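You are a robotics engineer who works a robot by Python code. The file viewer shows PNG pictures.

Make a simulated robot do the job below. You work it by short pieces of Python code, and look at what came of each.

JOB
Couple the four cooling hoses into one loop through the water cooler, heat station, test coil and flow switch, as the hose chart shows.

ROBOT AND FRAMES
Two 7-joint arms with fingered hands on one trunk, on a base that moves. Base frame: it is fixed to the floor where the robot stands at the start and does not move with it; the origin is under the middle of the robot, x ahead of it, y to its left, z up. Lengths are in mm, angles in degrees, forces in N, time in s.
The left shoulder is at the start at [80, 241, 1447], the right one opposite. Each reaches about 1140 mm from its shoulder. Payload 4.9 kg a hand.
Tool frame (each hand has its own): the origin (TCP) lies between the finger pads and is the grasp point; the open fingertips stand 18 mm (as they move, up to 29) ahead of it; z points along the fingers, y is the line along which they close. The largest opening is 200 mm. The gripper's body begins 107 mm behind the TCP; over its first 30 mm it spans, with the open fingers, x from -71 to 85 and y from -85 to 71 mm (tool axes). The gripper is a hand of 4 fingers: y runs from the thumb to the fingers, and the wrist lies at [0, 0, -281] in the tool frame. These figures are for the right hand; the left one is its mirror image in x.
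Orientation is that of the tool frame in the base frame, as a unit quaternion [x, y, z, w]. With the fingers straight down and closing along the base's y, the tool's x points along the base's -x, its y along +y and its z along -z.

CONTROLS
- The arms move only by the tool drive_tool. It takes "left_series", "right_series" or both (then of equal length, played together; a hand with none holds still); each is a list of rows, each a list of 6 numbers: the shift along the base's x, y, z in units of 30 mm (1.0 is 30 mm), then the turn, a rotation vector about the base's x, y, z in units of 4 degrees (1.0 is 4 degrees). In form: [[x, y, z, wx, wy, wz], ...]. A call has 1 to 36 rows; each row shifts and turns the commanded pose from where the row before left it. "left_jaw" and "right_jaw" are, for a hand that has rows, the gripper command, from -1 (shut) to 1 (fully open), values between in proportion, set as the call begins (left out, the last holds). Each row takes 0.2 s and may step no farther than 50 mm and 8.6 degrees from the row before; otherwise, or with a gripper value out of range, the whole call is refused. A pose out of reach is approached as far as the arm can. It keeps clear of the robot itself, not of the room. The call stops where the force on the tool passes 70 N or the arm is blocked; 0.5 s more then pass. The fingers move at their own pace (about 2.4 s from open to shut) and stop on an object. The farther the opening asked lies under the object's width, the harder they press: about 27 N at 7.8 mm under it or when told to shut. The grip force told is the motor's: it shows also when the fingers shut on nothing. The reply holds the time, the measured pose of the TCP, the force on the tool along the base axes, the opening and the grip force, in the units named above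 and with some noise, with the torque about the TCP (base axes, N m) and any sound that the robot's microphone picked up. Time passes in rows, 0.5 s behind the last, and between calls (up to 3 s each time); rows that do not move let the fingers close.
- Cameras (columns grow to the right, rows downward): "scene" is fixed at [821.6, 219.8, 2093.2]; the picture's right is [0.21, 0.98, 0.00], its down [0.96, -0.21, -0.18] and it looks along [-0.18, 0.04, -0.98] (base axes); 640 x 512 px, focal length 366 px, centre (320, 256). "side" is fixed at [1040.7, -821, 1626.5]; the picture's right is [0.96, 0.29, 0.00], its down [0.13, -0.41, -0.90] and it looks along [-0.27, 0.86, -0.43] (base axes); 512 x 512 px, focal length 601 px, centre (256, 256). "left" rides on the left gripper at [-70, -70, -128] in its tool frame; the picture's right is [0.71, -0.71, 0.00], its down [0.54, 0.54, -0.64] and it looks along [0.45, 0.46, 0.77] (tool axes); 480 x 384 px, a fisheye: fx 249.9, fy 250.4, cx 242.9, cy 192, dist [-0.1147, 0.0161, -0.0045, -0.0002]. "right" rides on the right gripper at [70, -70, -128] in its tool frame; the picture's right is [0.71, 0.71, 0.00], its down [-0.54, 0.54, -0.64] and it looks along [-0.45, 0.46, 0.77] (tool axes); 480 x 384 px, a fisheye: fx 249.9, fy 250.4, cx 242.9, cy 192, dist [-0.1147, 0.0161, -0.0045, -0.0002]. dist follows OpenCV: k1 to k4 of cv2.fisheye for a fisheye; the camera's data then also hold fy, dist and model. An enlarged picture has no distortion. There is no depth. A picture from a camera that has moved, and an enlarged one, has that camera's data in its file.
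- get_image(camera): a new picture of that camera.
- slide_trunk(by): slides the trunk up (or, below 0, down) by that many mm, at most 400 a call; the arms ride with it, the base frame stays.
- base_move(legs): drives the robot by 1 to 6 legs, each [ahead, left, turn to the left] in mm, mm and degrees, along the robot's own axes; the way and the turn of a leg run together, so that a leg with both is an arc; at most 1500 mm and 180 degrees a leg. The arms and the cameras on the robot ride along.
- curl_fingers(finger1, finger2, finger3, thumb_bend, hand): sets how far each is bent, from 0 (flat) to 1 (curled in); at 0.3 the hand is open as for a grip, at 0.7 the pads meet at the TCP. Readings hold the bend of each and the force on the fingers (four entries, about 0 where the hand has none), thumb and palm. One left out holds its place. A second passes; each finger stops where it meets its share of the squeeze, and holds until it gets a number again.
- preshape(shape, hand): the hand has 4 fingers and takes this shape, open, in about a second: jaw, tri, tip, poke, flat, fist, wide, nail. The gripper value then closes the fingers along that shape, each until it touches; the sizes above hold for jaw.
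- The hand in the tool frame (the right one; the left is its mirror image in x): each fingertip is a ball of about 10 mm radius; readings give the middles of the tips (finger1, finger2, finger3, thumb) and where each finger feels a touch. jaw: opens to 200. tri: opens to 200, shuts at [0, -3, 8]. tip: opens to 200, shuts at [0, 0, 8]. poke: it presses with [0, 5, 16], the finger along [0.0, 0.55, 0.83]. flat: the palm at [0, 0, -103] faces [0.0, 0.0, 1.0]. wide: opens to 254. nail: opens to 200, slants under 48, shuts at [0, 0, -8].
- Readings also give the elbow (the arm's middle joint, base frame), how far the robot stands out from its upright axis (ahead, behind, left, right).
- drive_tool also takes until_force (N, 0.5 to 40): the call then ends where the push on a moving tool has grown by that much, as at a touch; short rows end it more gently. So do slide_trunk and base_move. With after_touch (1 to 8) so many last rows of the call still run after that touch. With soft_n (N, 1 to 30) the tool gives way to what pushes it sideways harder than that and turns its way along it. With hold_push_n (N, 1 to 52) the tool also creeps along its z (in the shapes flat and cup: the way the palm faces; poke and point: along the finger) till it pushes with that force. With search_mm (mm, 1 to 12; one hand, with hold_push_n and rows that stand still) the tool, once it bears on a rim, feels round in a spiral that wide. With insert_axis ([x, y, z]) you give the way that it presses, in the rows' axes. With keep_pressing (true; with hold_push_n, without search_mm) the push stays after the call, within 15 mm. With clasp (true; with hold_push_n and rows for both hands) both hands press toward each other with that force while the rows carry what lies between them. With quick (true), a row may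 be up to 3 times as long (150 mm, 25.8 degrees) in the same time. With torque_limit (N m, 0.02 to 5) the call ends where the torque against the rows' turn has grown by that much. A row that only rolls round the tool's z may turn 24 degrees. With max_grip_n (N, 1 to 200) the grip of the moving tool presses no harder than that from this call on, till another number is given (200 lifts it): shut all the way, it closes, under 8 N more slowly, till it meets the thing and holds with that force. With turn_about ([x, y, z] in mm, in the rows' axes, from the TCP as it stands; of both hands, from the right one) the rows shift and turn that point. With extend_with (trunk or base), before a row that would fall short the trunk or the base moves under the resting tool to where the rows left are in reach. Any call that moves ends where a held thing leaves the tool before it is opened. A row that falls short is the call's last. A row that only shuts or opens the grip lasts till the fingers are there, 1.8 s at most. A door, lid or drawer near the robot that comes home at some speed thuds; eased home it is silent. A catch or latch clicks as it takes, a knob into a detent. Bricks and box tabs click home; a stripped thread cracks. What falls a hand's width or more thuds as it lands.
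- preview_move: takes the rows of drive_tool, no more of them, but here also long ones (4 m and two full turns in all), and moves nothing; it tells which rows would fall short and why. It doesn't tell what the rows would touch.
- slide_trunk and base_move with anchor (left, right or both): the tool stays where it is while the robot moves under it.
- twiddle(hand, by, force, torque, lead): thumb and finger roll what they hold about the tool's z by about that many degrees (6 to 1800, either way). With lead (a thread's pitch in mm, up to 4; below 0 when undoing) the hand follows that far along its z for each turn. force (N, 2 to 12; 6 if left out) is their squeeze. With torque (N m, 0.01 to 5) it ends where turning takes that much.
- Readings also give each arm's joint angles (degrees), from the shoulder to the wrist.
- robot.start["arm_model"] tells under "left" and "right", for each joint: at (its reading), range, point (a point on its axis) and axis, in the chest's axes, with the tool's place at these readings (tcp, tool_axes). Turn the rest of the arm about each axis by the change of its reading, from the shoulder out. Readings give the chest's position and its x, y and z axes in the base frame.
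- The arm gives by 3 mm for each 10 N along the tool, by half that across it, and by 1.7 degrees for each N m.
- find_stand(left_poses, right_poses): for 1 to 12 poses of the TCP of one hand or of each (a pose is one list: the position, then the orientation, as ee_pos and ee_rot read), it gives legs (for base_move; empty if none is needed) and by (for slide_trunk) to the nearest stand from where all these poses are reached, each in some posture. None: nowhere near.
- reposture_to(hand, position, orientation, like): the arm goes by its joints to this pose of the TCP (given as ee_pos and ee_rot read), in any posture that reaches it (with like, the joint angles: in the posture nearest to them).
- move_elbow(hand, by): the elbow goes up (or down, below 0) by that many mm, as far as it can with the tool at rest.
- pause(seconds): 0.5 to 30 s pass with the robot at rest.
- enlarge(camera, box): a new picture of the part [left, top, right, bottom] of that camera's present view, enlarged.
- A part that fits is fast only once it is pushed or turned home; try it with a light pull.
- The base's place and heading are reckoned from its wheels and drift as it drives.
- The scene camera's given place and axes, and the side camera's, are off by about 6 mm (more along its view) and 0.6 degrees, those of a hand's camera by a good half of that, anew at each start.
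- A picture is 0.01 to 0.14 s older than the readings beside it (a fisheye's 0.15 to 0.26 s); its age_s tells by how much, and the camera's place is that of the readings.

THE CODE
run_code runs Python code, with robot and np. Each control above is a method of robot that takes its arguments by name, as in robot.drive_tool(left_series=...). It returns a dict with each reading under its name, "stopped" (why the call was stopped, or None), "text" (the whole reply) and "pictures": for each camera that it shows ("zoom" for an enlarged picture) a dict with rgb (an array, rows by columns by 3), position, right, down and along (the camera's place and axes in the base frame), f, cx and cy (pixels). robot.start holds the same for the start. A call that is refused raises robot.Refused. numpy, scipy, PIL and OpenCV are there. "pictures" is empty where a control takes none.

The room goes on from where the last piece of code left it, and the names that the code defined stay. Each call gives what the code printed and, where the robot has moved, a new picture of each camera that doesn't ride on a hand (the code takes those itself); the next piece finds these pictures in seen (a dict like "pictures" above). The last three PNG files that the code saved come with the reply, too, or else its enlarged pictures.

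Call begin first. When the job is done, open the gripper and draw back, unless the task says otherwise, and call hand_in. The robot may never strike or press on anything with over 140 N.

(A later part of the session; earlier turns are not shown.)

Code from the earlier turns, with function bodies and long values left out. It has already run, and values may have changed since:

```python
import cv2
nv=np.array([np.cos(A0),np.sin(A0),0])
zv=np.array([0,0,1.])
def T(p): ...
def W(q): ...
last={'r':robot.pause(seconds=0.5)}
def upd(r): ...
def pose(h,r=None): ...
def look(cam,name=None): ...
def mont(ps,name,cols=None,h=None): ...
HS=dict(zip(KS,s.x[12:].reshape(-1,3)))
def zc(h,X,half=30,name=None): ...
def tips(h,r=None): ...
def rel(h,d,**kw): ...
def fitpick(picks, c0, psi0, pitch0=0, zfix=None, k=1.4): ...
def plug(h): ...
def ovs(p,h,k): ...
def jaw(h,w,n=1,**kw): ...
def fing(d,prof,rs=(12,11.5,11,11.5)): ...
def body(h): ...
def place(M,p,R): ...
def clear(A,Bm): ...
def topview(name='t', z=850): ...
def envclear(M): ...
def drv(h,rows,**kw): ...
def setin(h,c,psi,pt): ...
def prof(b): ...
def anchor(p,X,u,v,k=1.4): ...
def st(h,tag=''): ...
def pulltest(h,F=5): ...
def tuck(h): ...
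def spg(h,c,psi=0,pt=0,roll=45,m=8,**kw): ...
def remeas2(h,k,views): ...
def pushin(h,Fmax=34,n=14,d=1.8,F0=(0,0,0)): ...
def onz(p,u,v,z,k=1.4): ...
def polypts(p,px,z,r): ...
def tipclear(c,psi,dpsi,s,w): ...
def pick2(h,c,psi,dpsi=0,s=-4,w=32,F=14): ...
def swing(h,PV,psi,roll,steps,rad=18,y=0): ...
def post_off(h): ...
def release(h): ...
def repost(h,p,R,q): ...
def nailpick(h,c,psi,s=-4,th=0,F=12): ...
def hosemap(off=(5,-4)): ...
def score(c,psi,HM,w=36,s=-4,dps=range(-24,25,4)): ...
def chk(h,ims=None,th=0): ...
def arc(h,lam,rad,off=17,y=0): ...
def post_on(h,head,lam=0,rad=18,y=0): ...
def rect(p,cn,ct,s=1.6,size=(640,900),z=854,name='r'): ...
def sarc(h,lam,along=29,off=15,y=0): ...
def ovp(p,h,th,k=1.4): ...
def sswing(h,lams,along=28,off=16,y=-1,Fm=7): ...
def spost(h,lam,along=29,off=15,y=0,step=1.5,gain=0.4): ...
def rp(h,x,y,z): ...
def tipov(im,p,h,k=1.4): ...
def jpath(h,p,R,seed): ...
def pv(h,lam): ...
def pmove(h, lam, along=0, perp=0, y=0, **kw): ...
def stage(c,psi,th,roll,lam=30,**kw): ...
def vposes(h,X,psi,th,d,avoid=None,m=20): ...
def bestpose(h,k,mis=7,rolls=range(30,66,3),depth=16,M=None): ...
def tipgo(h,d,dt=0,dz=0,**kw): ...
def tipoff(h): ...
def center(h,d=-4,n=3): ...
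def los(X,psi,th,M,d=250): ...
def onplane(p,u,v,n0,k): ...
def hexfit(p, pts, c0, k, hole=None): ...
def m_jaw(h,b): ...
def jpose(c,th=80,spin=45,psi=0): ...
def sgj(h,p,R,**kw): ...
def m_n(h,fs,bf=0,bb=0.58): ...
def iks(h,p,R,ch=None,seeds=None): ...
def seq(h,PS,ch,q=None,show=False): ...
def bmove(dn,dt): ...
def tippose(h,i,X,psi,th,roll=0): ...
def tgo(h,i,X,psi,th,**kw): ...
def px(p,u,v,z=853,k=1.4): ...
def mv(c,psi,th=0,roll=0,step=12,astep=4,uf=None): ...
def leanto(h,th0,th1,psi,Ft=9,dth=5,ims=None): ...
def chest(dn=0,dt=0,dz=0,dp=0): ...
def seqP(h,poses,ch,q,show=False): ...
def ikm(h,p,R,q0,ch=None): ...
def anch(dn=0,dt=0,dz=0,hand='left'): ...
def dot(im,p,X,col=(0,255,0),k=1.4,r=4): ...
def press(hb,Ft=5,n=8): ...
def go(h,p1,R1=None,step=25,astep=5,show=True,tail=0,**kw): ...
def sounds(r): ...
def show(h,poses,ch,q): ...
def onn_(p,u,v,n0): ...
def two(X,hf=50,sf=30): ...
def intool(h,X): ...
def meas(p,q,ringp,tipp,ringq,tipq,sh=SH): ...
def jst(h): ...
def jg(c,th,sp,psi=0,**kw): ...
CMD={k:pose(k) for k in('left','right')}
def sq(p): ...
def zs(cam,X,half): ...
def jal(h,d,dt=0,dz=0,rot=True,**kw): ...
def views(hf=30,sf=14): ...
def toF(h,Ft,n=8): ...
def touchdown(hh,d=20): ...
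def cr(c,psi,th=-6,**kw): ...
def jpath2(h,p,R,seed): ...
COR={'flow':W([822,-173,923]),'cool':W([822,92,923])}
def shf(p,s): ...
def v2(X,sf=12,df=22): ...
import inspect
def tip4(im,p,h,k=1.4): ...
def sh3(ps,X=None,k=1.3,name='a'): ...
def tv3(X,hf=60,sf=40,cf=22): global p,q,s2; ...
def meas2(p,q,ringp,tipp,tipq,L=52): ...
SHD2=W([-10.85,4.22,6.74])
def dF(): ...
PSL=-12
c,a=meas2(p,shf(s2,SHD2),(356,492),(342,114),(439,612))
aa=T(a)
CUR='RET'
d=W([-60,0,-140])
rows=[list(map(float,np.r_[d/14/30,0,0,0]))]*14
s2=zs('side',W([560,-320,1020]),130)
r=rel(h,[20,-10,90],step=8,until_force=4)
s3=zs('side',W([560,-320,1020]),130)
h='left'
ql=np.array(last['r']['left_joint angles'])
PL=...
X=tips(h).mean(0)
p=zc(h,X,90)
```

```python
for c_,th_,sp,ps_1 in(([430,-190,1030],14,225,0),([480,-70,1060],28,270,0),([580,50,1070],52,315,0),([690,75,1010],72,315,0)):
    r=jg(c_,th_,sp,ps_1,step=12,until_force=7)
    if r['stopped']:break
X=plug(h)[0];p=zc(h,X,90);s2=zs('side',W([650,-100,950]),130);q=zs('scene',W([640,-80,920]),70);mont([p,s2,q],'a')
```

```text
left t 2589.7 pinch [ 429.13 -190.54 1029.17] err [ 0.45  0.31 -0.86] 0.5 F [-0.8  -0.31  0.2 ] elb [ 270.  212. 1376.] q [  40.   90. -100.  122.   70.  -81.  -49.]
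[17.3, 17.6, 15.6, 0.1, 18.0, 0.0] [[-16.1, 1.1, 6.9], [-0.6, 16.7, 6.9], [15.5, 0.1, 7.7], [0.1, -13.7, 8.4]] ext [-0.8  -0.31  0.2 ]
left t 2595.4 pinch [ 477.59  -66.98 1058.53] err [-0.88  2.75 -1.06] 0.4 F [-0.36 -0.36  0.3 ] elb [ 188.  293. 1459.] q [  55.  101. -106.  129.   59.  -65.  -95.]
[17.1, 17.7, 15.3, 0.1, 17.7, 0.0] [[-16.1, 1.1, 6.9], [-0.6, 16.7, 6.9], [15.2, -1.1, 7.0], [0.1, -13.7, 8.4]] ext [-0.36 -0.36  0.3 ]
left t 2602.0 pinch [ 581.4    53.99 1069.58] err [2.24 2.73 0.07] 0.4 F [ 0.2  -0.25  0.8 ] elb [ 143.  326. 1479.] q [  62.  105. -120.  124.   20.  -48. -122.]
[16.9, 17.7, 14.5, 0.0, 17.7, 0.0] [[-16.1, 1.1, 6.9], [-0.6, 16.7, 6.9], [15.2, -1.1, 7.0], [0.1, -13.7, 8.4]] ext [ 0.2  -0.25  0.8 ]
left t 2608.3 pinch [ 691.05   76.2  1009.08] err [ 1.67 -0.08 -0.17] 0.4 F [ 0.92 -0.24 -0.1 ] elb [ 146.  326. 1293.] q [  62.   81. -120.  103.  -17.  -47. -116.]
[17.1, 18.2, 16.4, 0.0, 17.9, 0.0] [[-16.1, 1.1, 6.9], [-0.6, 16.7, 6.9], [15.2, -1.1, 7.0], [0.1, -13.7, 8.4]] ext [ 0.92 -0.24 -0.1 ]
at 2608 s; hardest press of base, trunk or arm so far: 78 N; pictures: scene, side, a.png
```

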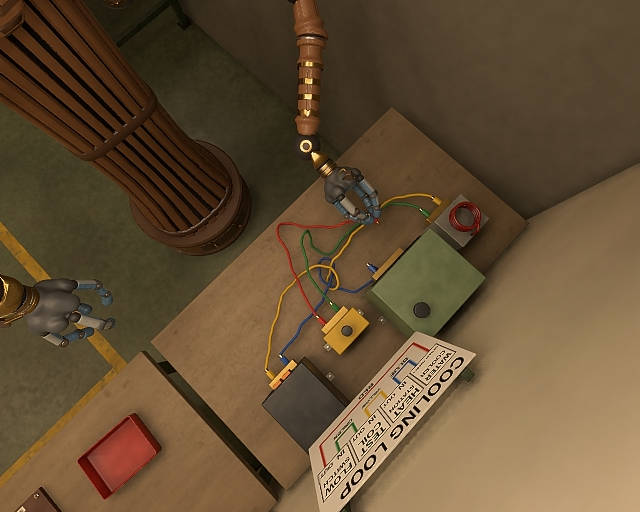

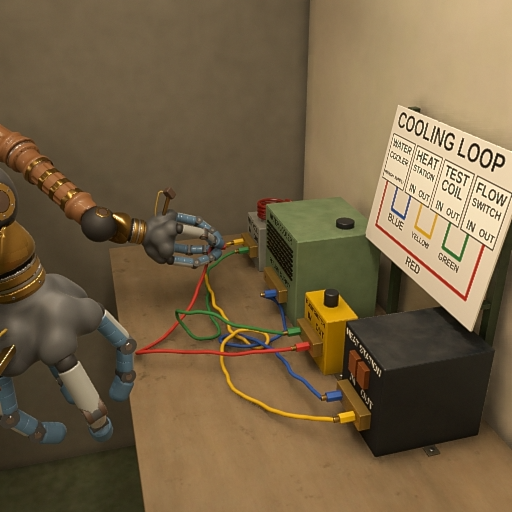

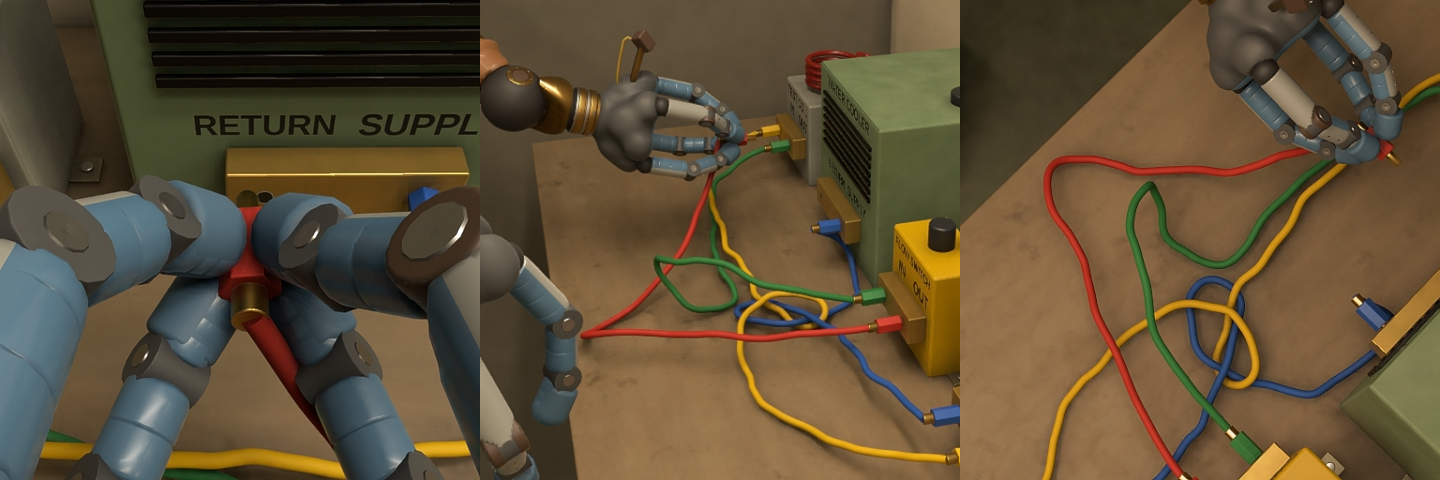

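```python
jg([735,69,945],77,315,0,step=8,tail=3)
X=plug(h)[0]
p=zc(h,(X+HS[CUR])/2,60);s2=zs('side',X+W([50,0,-15]),40);q=zs('scene',X+W([50,0,-15]),22)
mont([cv2.resize(s2['rgb'],(672,672)),cv2.resize(q['rgb'],(672,672))],'a');mont([ovs(p,h,CUR)],'b');print(T(HS[CUR]),T(COR['cool']))
```

```text
left t 2611.0 pinch [734.48  69.95 943.18] err [ 0.04 -0.3  -1.  ] 0.4 F [ 0.75 -0.49 -0.1 ] elb [ 156.  284. 1217.] q [  57.   70. -118.   88.  -33.  -42. -109.]
[17.1, 18.1, 16.4, 0.0, 17.9, 0.0] [[-16.1, 1.1, 6.9], [-0.6, 16.7, 6.9], [15.2, -1.1, 7.0], [0.1, -13.7, 8.4]] ext [0.06 0.19 0.35]
[821.    68.48 907.  ] [821.   90.8 923. ]
at 2611 s; hardest press of base, trunk or arm so far: 78 N; pictures: scene, side, a.png, b.png
```

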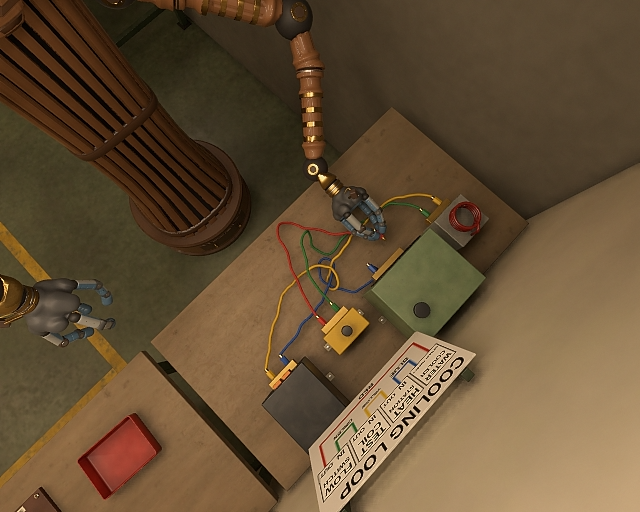

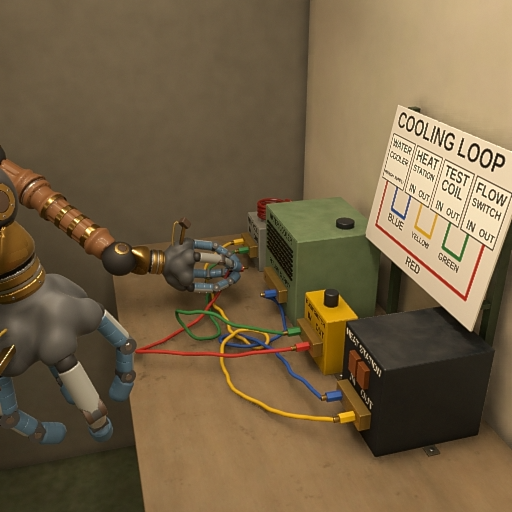

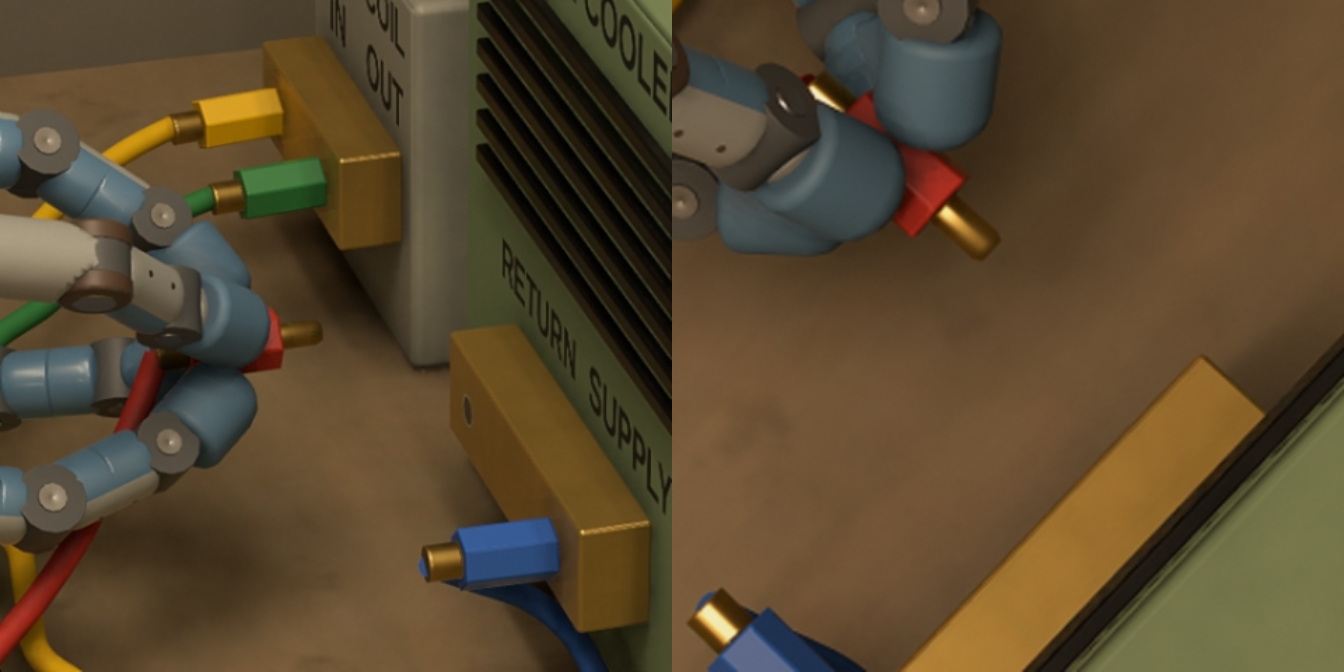

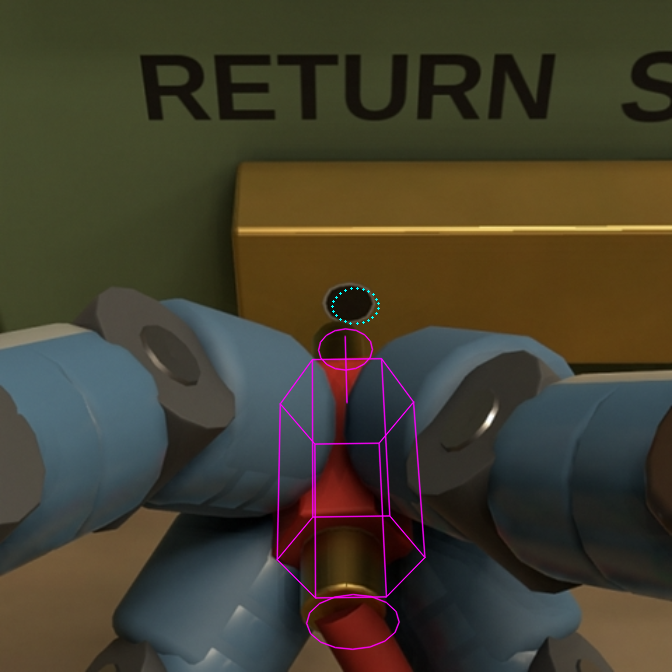

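```python
sa=anchor(s2,HS[CUR],468,410);qa=anchor(q,COR['cool'],1201-672,354)
SHD=sa['position']-s2['position'];SHS=qa['position']-q['position']
c,ps,pt=fitpick([(sa,321,332,28),(sa,160,357,-24),(sa,279,338,14),(qa,319,249,28),(qa,139,85,-24),(qa,269,205,14),(p,340,341,27),(p,344,607,-24)],plug(h)[0],0,0)
setin(h,c,ps,pt)
jal(h,-35,0,10);jal(h,-14,rot=False);center(h,-10)
X=HS[CUR]-18*nv;q,s2=v2(X,12,22);p=zc(h,HS[CUR]-10*nv,40);mont([ovs(q,h,CUR),ovs(s2,h,CUR)],'a');mont([p],'b')
```

```text
camera shift [-6.23  2.9   1.84]
  camera shift [ 2.16 -6.12 -1.87]
fit [747.01  70.81 939.04] [0.73 0.67] res 1.45
in hand [-0.03  2.9  20.8 ] [-0.18 -0.16  0.97] lean 79.6
clear [('table', 33.6), ('b3', 62.0), ('cool', 77.7)]
tip [-33.84   0.89   7.83] (np.float64(0.21125114221456687), np.float64(-0.09239989742685036)) F [0.1  0.02 0.07] [ 166.  272. 1203.] [17.1, 18.1, 16.4, 0.1, 17.7, 0.0]
clear [('table', 23.6), ('b3', 39.8), ('cool', 56.7)]
tip [-13.8    0.76  -0.33] (np.float64(0.2600634346509017), np.float64(-0.16383791662367894)) F [-0.33 -0.47  0.34] [ 180.  257. 1196.] [22.3, 24.3, 22.0, 0.0, 24.3, 0.1]
tip [-13.8    0.76  -0.33]
at 2615 s; hardest press of base, trunk or arm so far: 78 N; pictures: scene, side, a.png, b.png
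```

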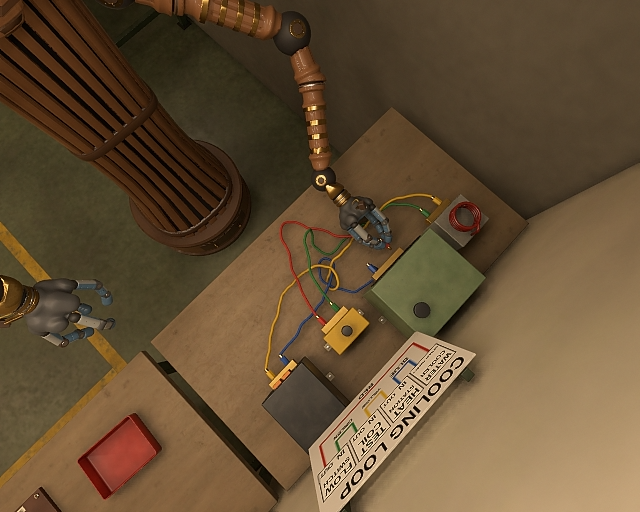

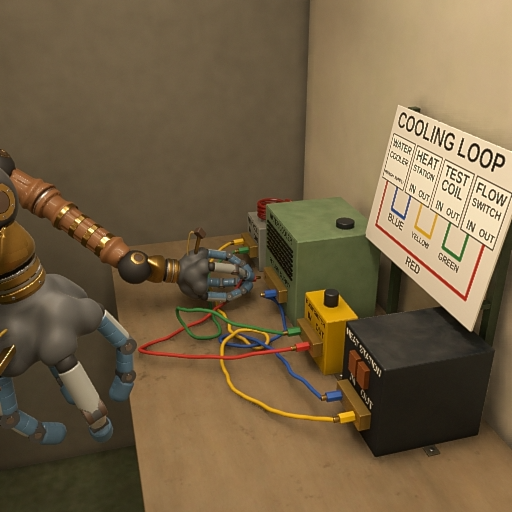

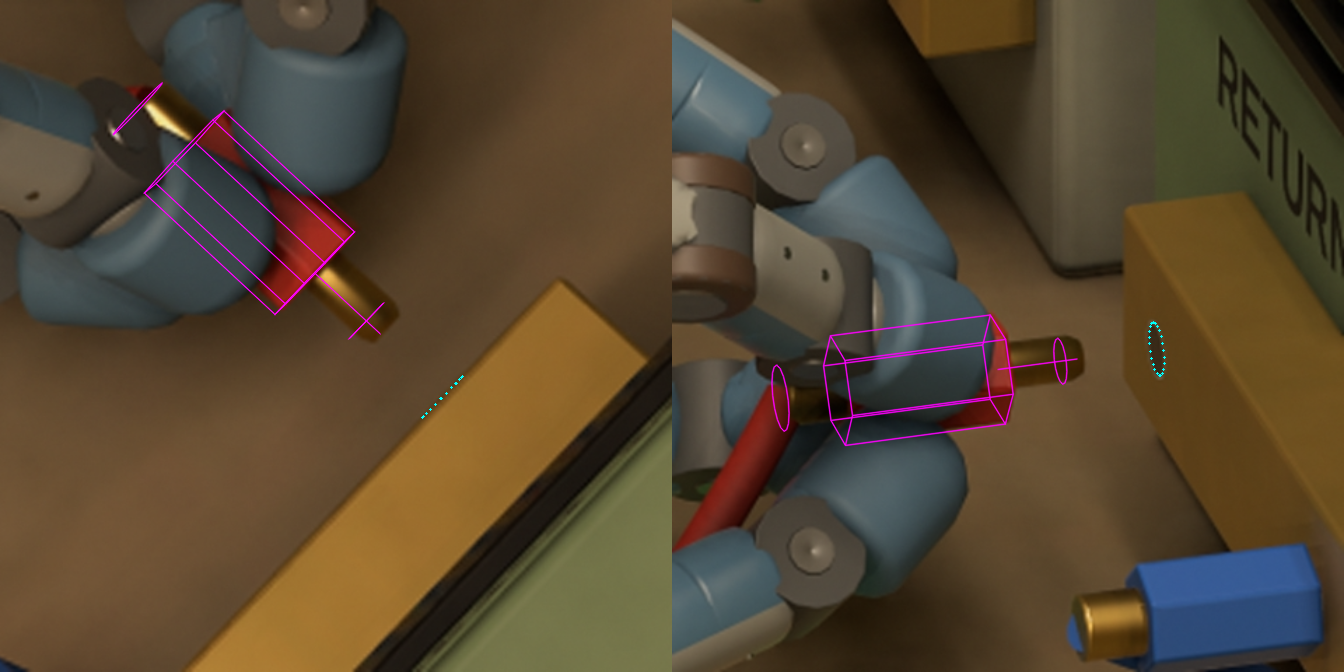

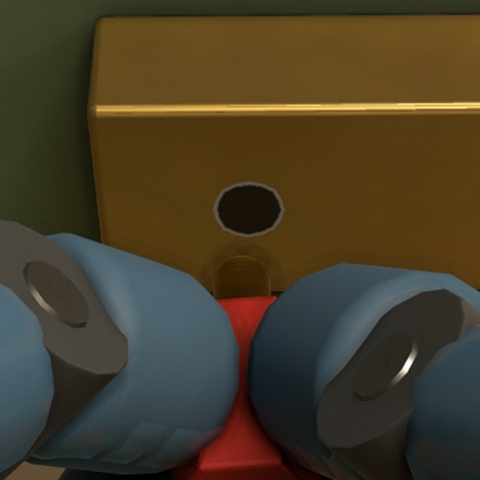

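```python
rel(h,[5,-1.1,0.3],step=2,tail=1,show=False)
r=rel(h,[13,0,0],step=1,until_force=6,show=False);upd(robot.pause(seconds=0.5));st(h,'in')
r=pushin(h,Fmax=30)
X=HS[CUR]-12*nv;q,s2=v2(X,12,22);mont([ovs(q,h,CUR),ovs(s2,h,CUR)],'a')
```

```text
in depth 1.7 lat [0.08 0.03] F [-1.88  1.41  0.85] fing [23.8, 26.0, 22.4, 0.1, 25.5, 0.0] [-0.9, 16.1, 8.3] [0.3, -12.8, 7.0]
0 depth 3.8 lat [0.33 0.35] F [-5.31  0.68  0.51] fing [23.9, 26.1, 22.8, 0.0, 26.0, 0.0] [-0.9, 16.1, 8.3] [0.3, -12.8, 7.0]
1 depth 6.6 lat [ 0.78 -0.55] F [-4.73  0.58  1.02] fing [23.8, 26.1, 22.6, 0.0, 25.9, 0.0] [-0.9, 16.1, 8.3] [0.3, -12.8, 7.0]
2 depth 7.2 lat [0.36 0.93] F [-6.72  1.51  1.05] fing [24.4, 26.5, 22.7, 0.0, 25.8, 0.0] [-0.9, 16.1, 8.3] [0.3, -12.8, 7.0]
3 depth 7.3 lat [ 0.25 -1.07] F [-9.49  1.95  0.97] fing [24.9, 26.9, 23.0, 0.0, 26.1, 0.0] [-0.4, 16.6, 8.2] [0.3, -12.8, 7.0]
4 depth 7.9 lat [0.01 0.13] F [-12.06   1.33   0.58] fing [24.9, 27.3, 23.2, 0.0, 26.1, 0.1] [-0.4, 16.6, 8.2] [0.3, -12.8, 7.0]
5 depth 8.9 lat [-0.87 -0.57] F [-14.88   1.42   1.3 ] fing [25.5, 27.3, 23.2, 0.1, 27.0, 0.1] [-0.4, 16.6, 8.2] [0.3, -12.8, 7.0]
6 depth 9.1 lat [-0.96 -0.4 ] F [-16.08   1.45   1.21] fing [25.4, 27.8, 23.4, 0.1, 26.6, 0.0] [-0.4, 16.6, 8.2] [0.3, -12.8, 7.0]
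  >> ['heard: snap']
7 depth 12.7 lat [0.27 0.7 ] F [-12.37   0.87   0.25] fing [24.5, 27.2, 23.6, 0.0, 26.5, 0.0] [-0.4, 16.6, 8.2] [0.3, -12.8, 7.0]
at 2627 s; hardest press of base, trunk or arm so far: 78 N; pictures: scene, side, a.png
```

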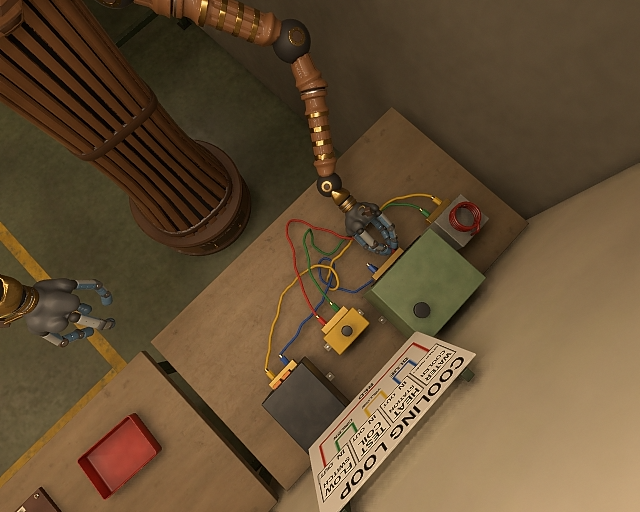

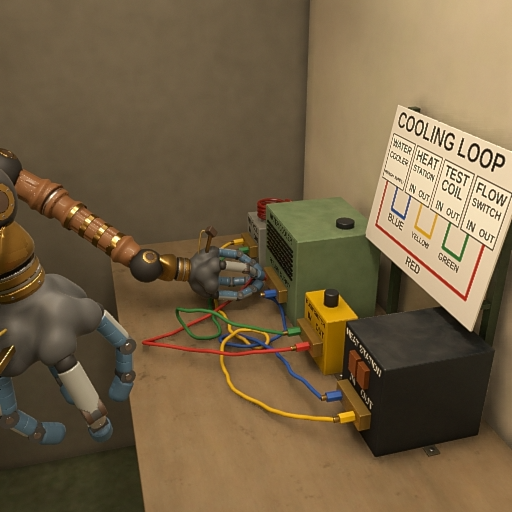

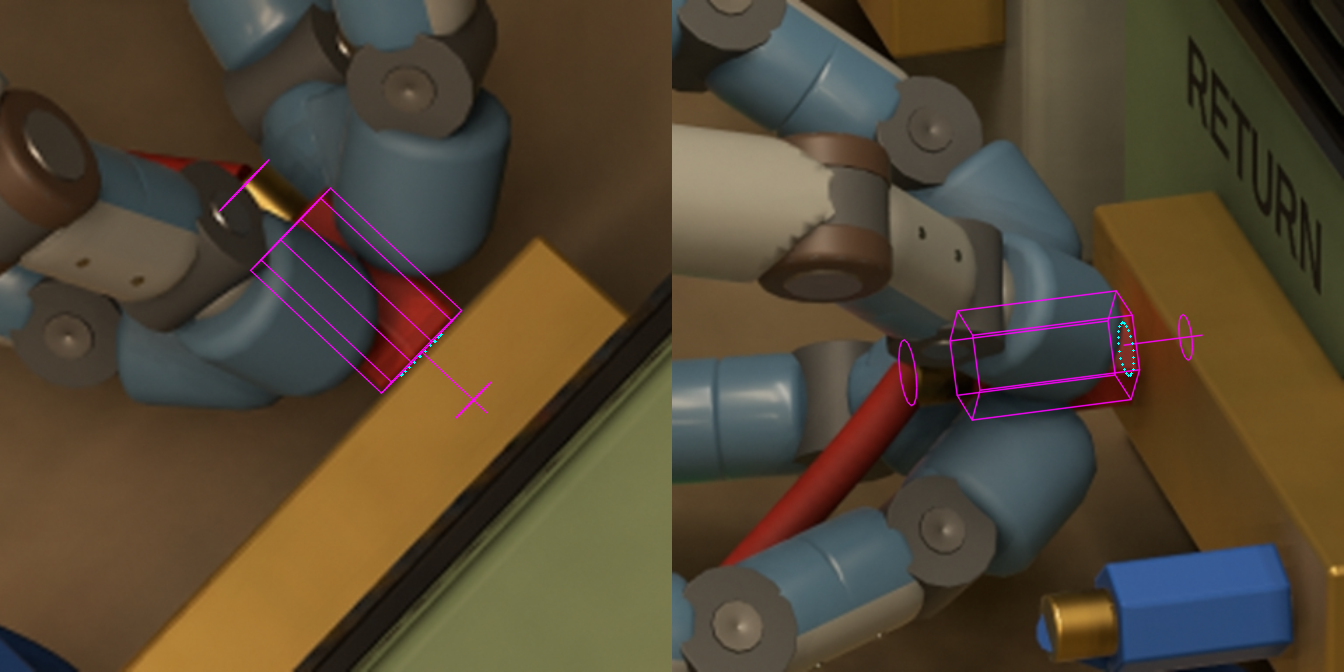

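```python
toF(h,-22);pulltest(h,7);toF(h,-18);toF(h,-1)
jaw(h,44,6);jst(h)
rel(h,[-6,0,6],step=3,tail=1);rel(h,[-6,0,55],step=5,tail=1);jst(h)
jg([720,80,1050],62,315,0,step=12)
jg([560,130,1130],40,290,0,step=20)
ks=['coilIN','coilOUT','RET','SUP','flowIN','flowOUT','heatIN','heatOUT']
mont([zs('scene',HS[k]-14*nv,11) for k in ks[:4]][:4],'a',cols=2);topview('t')
s2=zs('side',W([720,-60,900]),100);mont([cv2.resize(s2['rgb'],(900,900))],'b')
```

```text
toF depth 13.9 lat [ 1.15 -1.  ] F [-23.03   1.37   0.57] fing [26.1, 29.4, 24.2, 0.0, 28.3, 0.1] [-0.4, 16.6, 8.2] [0.3, -12.8, 7.0]
pull depth 12.0 lat [ 0.   -0.35] F [9.54 0.68 0.  ] fing [21.3, 24.7, 22.1, 0.0, 22.9, 0.0] [-0.4, 16.6, 8.2] [0.3, -12.8, 7.0]
toF depth 13.7 lat [0.99 0.03] F [-17.56   0.81   0.13] fing [25.0, 28.4, 23.8, 0.0, 27.4, 0.0] [-0.4, 16.6, 8.2] [0.3, -12.8, 7.0]
toF depth 13.1 lat [ 1.24 -0.21] F [-2.18 -0.04 -0.06] fing [20.2, 22.2, 19.9, 0.1, 22.6, 0.0] [-0.4, 16.6, 8.2] [0.3, -12.8, 7.0]
[0.0, 0.0, 0.1, 0.1, 0.0, 0.0] [[-31.9, -0.6, 7.6], [-0.2, 31.2, 8.2], [31.3, 0.1, 8.3], [-0.2, -32.4, 8.1]] ext [-0.25 -0.02  0.15]
left t 2644.7 pinch [789.36  67.   918.48] err [ 0.2   0.59 -1.29] 0.3 F [-0.53  0.1  -0.2 ] elb [ 194.  243. 1199.] q [  50.   68. -115.   75.  -35.  -36. -105.]
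left t 2647.6 pinch [784.33  68.24 975.58] err [1.17 1.83 0.81] 0.3 F [-0.61  0.16  0.7 ] elb [ 194.  271. 1242.] q [  52.   73. -116.   83.  -27.  -38. -109.]
[0.0, 0.0, 0.0, 0.1, 0.1, 0.1] [[-31.9, -0.6, 7.6], [-0.2, 31.2, 8.2], [31.0, -1.3, 8.1], [-0.2, -32.4, 8.1]] ext [-0.61  0.16  0.7 ]
left t 2649.8 pinch [ 720.04   78.35 1050.52] err [-0.38 -1.41  0.04] 0.5 F [-0.05 -0.8  -0.3 ] elb [ 188.  304. 1408.] q [  56.   95. -121.  102.    5.  -40. -118.]
[0.1, 0.0, 0.0, 0.0, 0.0, 0.0] [[-31.9, -0.6, 7.6], [-0.2, 31.2, 8.2], [31.0, -1.3, 8.1], [-0.2, -32.4, 8.1]] ext [-0.05 -0.8  -0.3 ]
left t 2652.6 pinch [ 560.92  130.82 1130.54] err [0.36 0.81 0.27] 0.3 F [-0.3  -0.28  1.4 ] elb [  63.  357. 1518.] q [  74.  109. -108.  120.   58.  -42. -132.]
[0.0, 0.1, 0.1, 0.1, 0.0, 0.0] [[-31.9, -0.6, 7.6], [-0.2, 31.2, 8.2], [31.0, -1.3, 8.1], [-0.2, -32.4, 8.1]] ext [-0.3  -0.28  1.4 ]
at 2653 s; hardest press of base, trunk or arm so far: 78 N; pictures: scene, side, a.png, t.png, b.png
```

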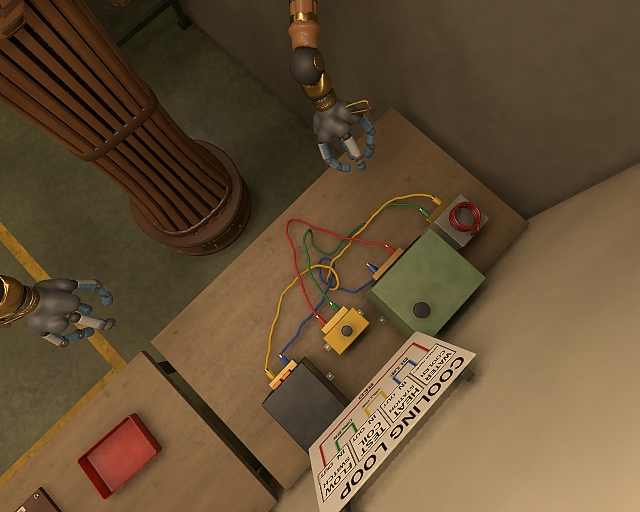

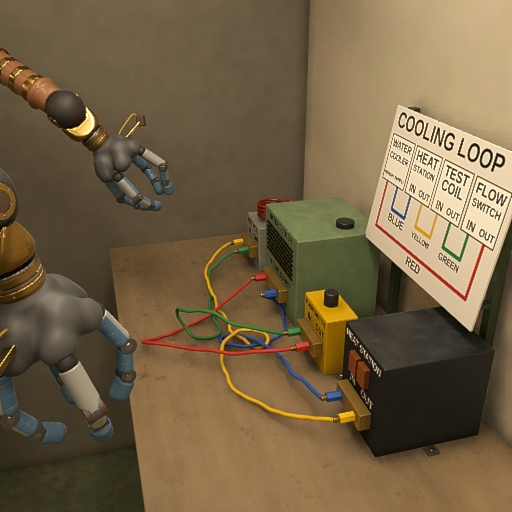

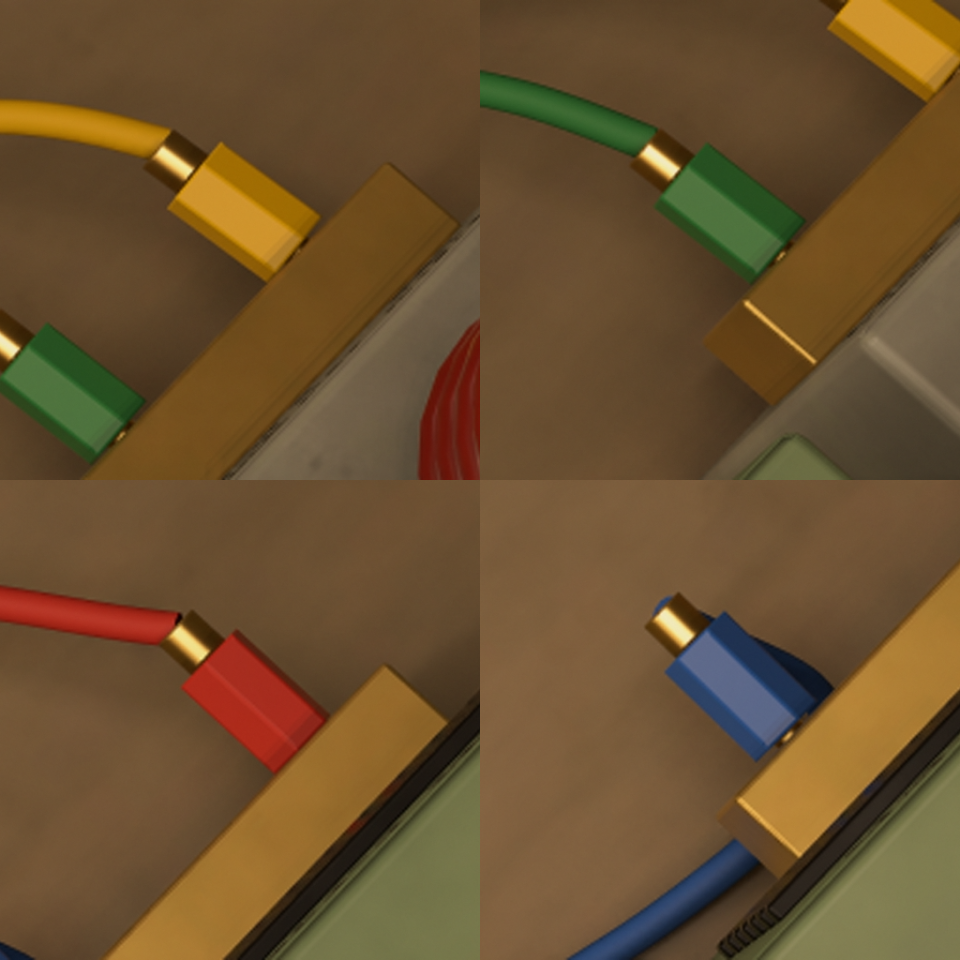

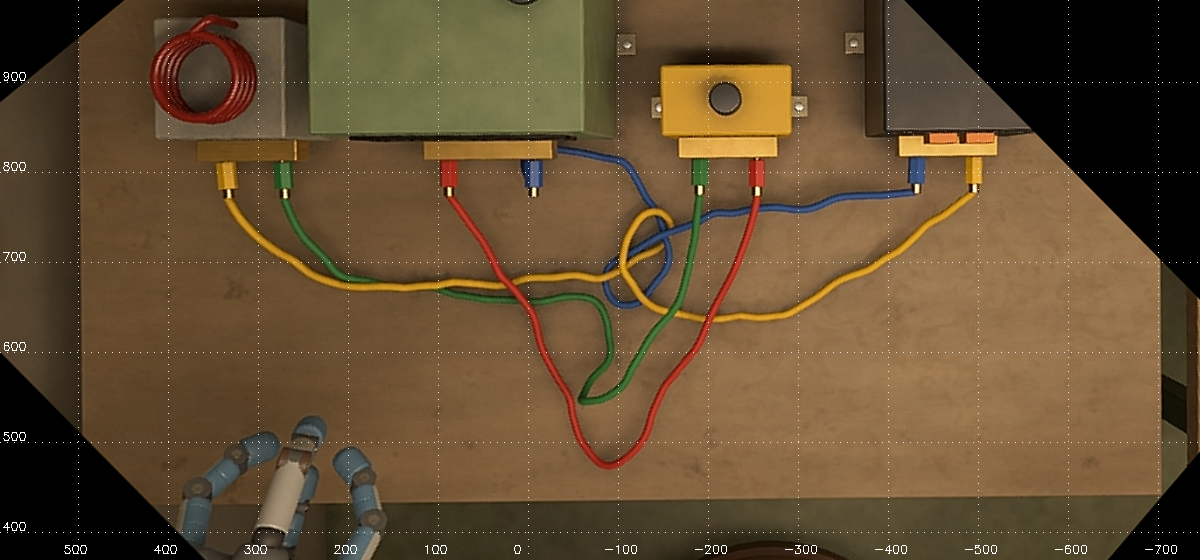

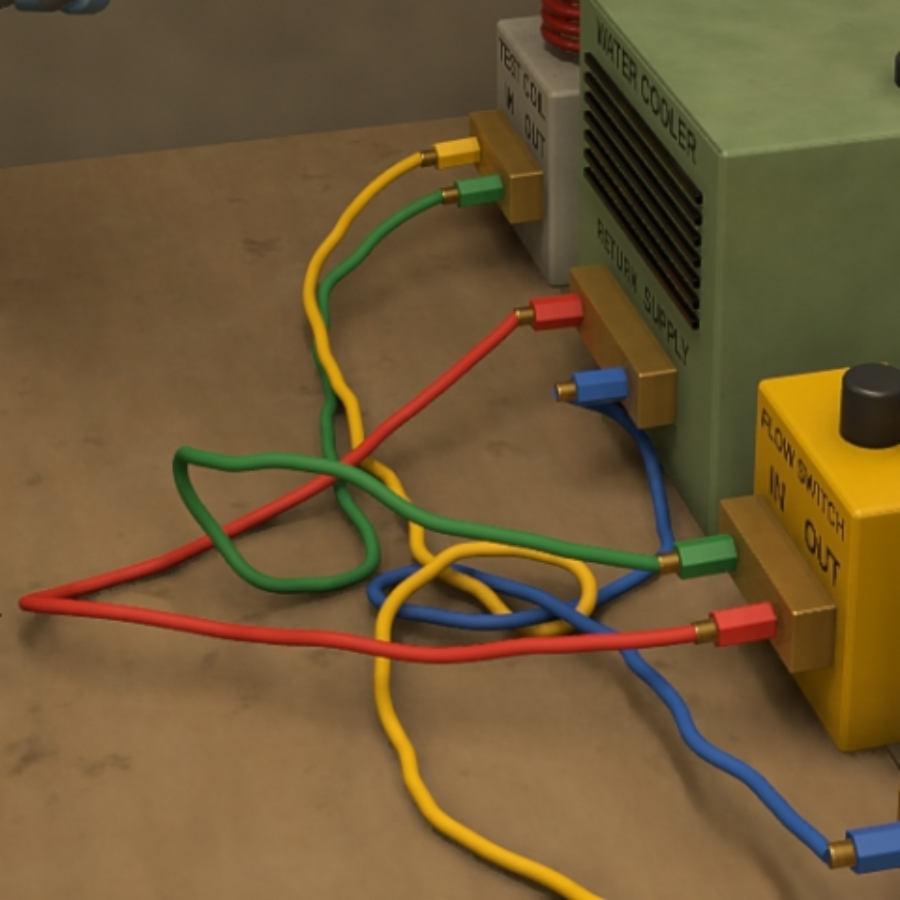

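```python
jg([480,40,1120],20,200,0,step=20)
r=upd(robot.preshape(shape='poke',hand='left'));upd(robot.pause(seconds=1));CMD[h]=pose(h);print(last['r']['left_fingertips'],last['r']['left_bend'])
X=tips(h).mean(0);s2=zs('side',X+40*zv,70);q=zs('scene',W([760,-80,870]),34);s3=zs('side',W([780,-70,880]),45)
mont([s2,cv2.resize(q['rgb'],(672,672)),cv2.resize(s3['rgb'],(672,672))][1:],'a');mont([s2,look('left')],'b')
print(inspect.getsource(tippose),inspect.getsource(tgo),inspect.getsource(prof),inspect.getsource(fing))
```

```text
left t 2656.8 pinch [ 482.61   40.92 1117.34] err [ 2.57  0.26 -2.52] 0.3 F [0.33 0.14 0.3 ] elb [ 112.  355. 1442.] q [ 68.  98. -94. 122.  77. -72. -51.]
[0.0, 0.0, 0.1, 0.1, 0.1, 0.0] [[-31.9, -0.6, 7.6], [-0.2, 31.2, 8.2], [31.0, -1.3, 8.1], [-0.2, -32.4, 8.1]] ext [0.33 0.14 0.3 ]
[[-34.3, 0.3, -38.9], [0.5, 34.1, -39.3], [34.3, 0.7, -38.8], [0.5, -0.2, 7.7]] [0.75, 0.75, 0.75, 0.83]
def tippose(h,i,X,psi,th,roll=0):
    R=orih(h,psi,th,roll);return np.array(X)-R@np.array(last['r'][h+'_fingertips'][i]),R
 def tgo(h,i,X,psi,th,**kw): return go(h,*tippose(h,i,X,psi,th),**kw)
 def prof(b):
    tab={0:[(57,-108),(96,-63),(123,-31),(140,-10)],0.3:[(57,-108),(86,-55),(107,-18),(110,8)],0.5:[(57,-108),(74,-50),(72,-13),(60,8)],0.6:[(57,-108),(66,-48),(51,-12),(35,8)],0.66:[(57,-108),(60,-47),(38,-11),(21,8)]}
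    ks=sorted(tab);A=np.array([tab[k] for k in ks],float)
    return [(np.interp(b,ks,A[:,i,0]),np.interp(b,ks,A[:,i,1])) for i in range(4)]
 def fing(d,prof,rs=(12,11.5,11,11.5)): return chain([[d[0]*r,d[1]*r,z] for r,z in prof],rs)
at 2659 s; hardest press of base, trunk or arm so far: 78 N; pictures: scene, side, a.png, b.png
```

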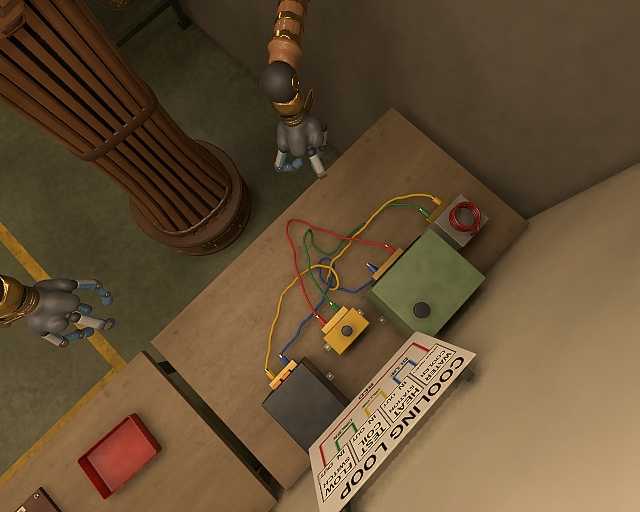

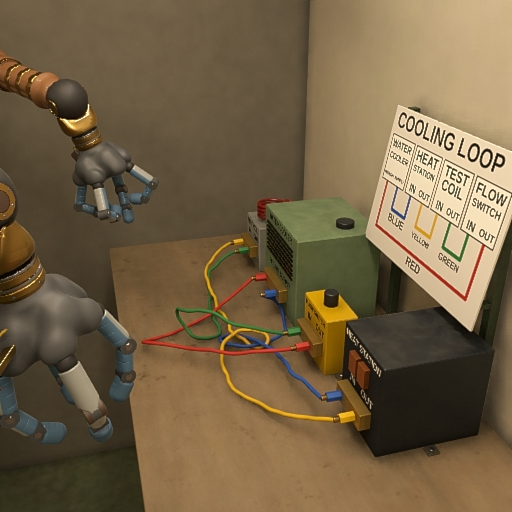

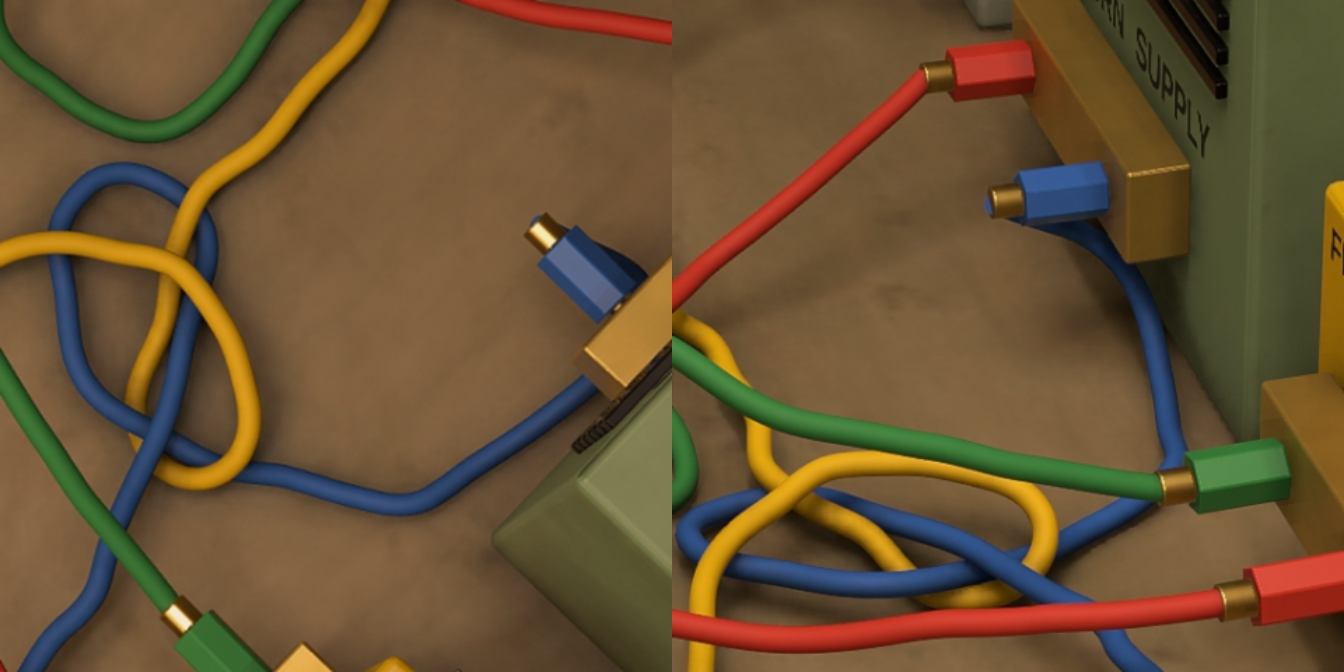

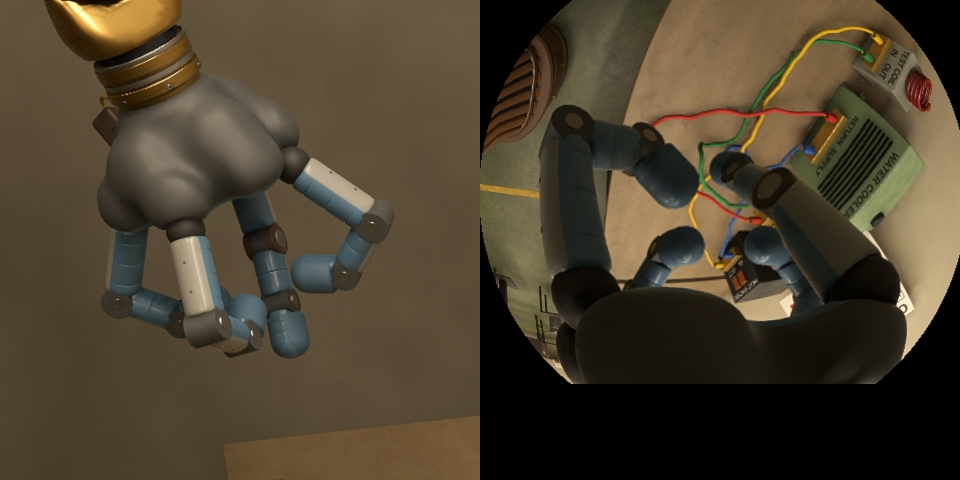

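```python
def m_poke(h):
    out=body(h)
    for d in [(1,0),(0,1),(-1,0)]: out+=fing(d,[(57,-108),(92,-60),(60,-28),(34,-39)],(12,12,11,11))
    out+=fing((0,-1),[(57,-108),(57,-50),(28,-13),(0,8)],(12,12,11,11))
    return np.array(out)
MP=m_poke('left')
OB=[]
for k in HS:
    for s_ in (7,14,21,28,34,40): OB.append(np.r_[HS[k]-s_*nv,9.5 if s_<30 else 6])
qa=shf(q,SHS)
BL=[px(qa,u,v,853) for u,v in((575,385),(500,440),(440,488),(400,505),(350,497),(300,480),(255,470))];print(np.array(BL))
for a,b in zip(([775,-196,907],[700,-190,900],[640,-160,895],[700,-105,885],[750,-125,885]),([700,-190,900],[640,-160,895],[560,-100,905],[750,-125,885],[750,-150,865])):
    for s_ in np.linspace(0,1,8):OB.append(np.r_[W(np.array(a)+(np.array(b)-np.array(a))*s_),4])
OB=np.array(OB)
def pk(c,th_,sp,ps_1):
    P=place(MP,*jpose(W(c),th_,sp,ps_1));e=[x for x in envclear(P) if x[0]!='table'][0];low=(P[:,2]-P[:,3])[np.linalg.norm(P[:,:3]-W(c),axis=1)>35].min()-848
    return e,round(clear(P,OB),1),round(low,1)
res_=[]
for i in (2,3,4,5):
  c=[BL[i][0],BL[i][1],866]
  for ps_1 in (-20,0,20,40):
    for th_ in (10,18,25,32):
      for sp in range(0,360,15):
        e,o,low=pk(c,th_,sp,ps_1);res_.append((min(e[1],o,low-8),i,ps_1,th_,sp,e,o,low))
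res_.sort(key=lambda x:-x[0])
for x in res_[:14]:print(x)
mont([zs('scene',HS[k]-14*nv,11) for k in ks[4:]],'a',cols=2)
```

```text
[[ 829.6  -40.1  853. ]
 [ 824.3  -72.1  853. ]
 [ 820.9  -98.5  853. ]
 [ 815.2 -112.3  853. ]
 [ 801.1 -122.4  853. ]
 [ 784.9 -130.2  853. ]
 [ 771.5 -138.6  853. ]]
(np.float64(5.4), 5, 40, 32, 315, ('b2', 9.4), np.float64(5.4), np.float64(15.0))
(np.float64(3.8), 5, 40, 25, 315, ('cool', 10.6), np.float64(3.8), np.float64(21.7))
(np.float64(2.7), 5, -20, 32, 225, ('b2', 24.7), np.float64(2.7), np.float64(15.0))
(np.float64(2.5), 5, -20, 25, 15, ('b2', 5.1), np.float64(2.5), np.float64(15.1))
(1.9, 5, -20, 32, 135, ('cool', 1.9), np.float64(2.7), np.float64(15.0))
(1.9, 5, -20, 32, 315, ('cool', 1.9), np.float64(2.7), np.float64(15.0))
(np.float64(1.4), 4, -20, 32, 210, ('b2', 4.7), np.float64(1.4), np.float64(10.0))
(np.float64(0.4), 5, 0, 10, 0, ('knob', 12.2), np.float64(0.4), np.float64(32.0))
(np.float64(0.3), 5, -20, 25, 225, ('cool', 17.0), np.float64(0.3), np.float64(21.7))
(np.float64(0.0), 2, 20, 32, 30, ('b3', 2.1), np.float64(0.0), np.float64(10.0))
(np.float64(-0.3), 5, 0, 18, 0, ('cool', 19.2), np.float64(-0.3), np.float64(22.7))
(-0.4, 3, -20, 25, 180, ('b3', -0.4), np.float64(3.7), np.float64(14.3))
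(np.float64(-0.5), 5, 40, 25, 210, ('flow', 10.8), np.float64(-0.5), np.float64(17.7))
(np.float64(-0.5), 5, 40, 25, 300, ('flow', 22.8), np.float64(-0.5), np.float64(17.7))
at 2659 s; hardest press of base, trunk or arm so far: 78 N; pictures: a.png
```

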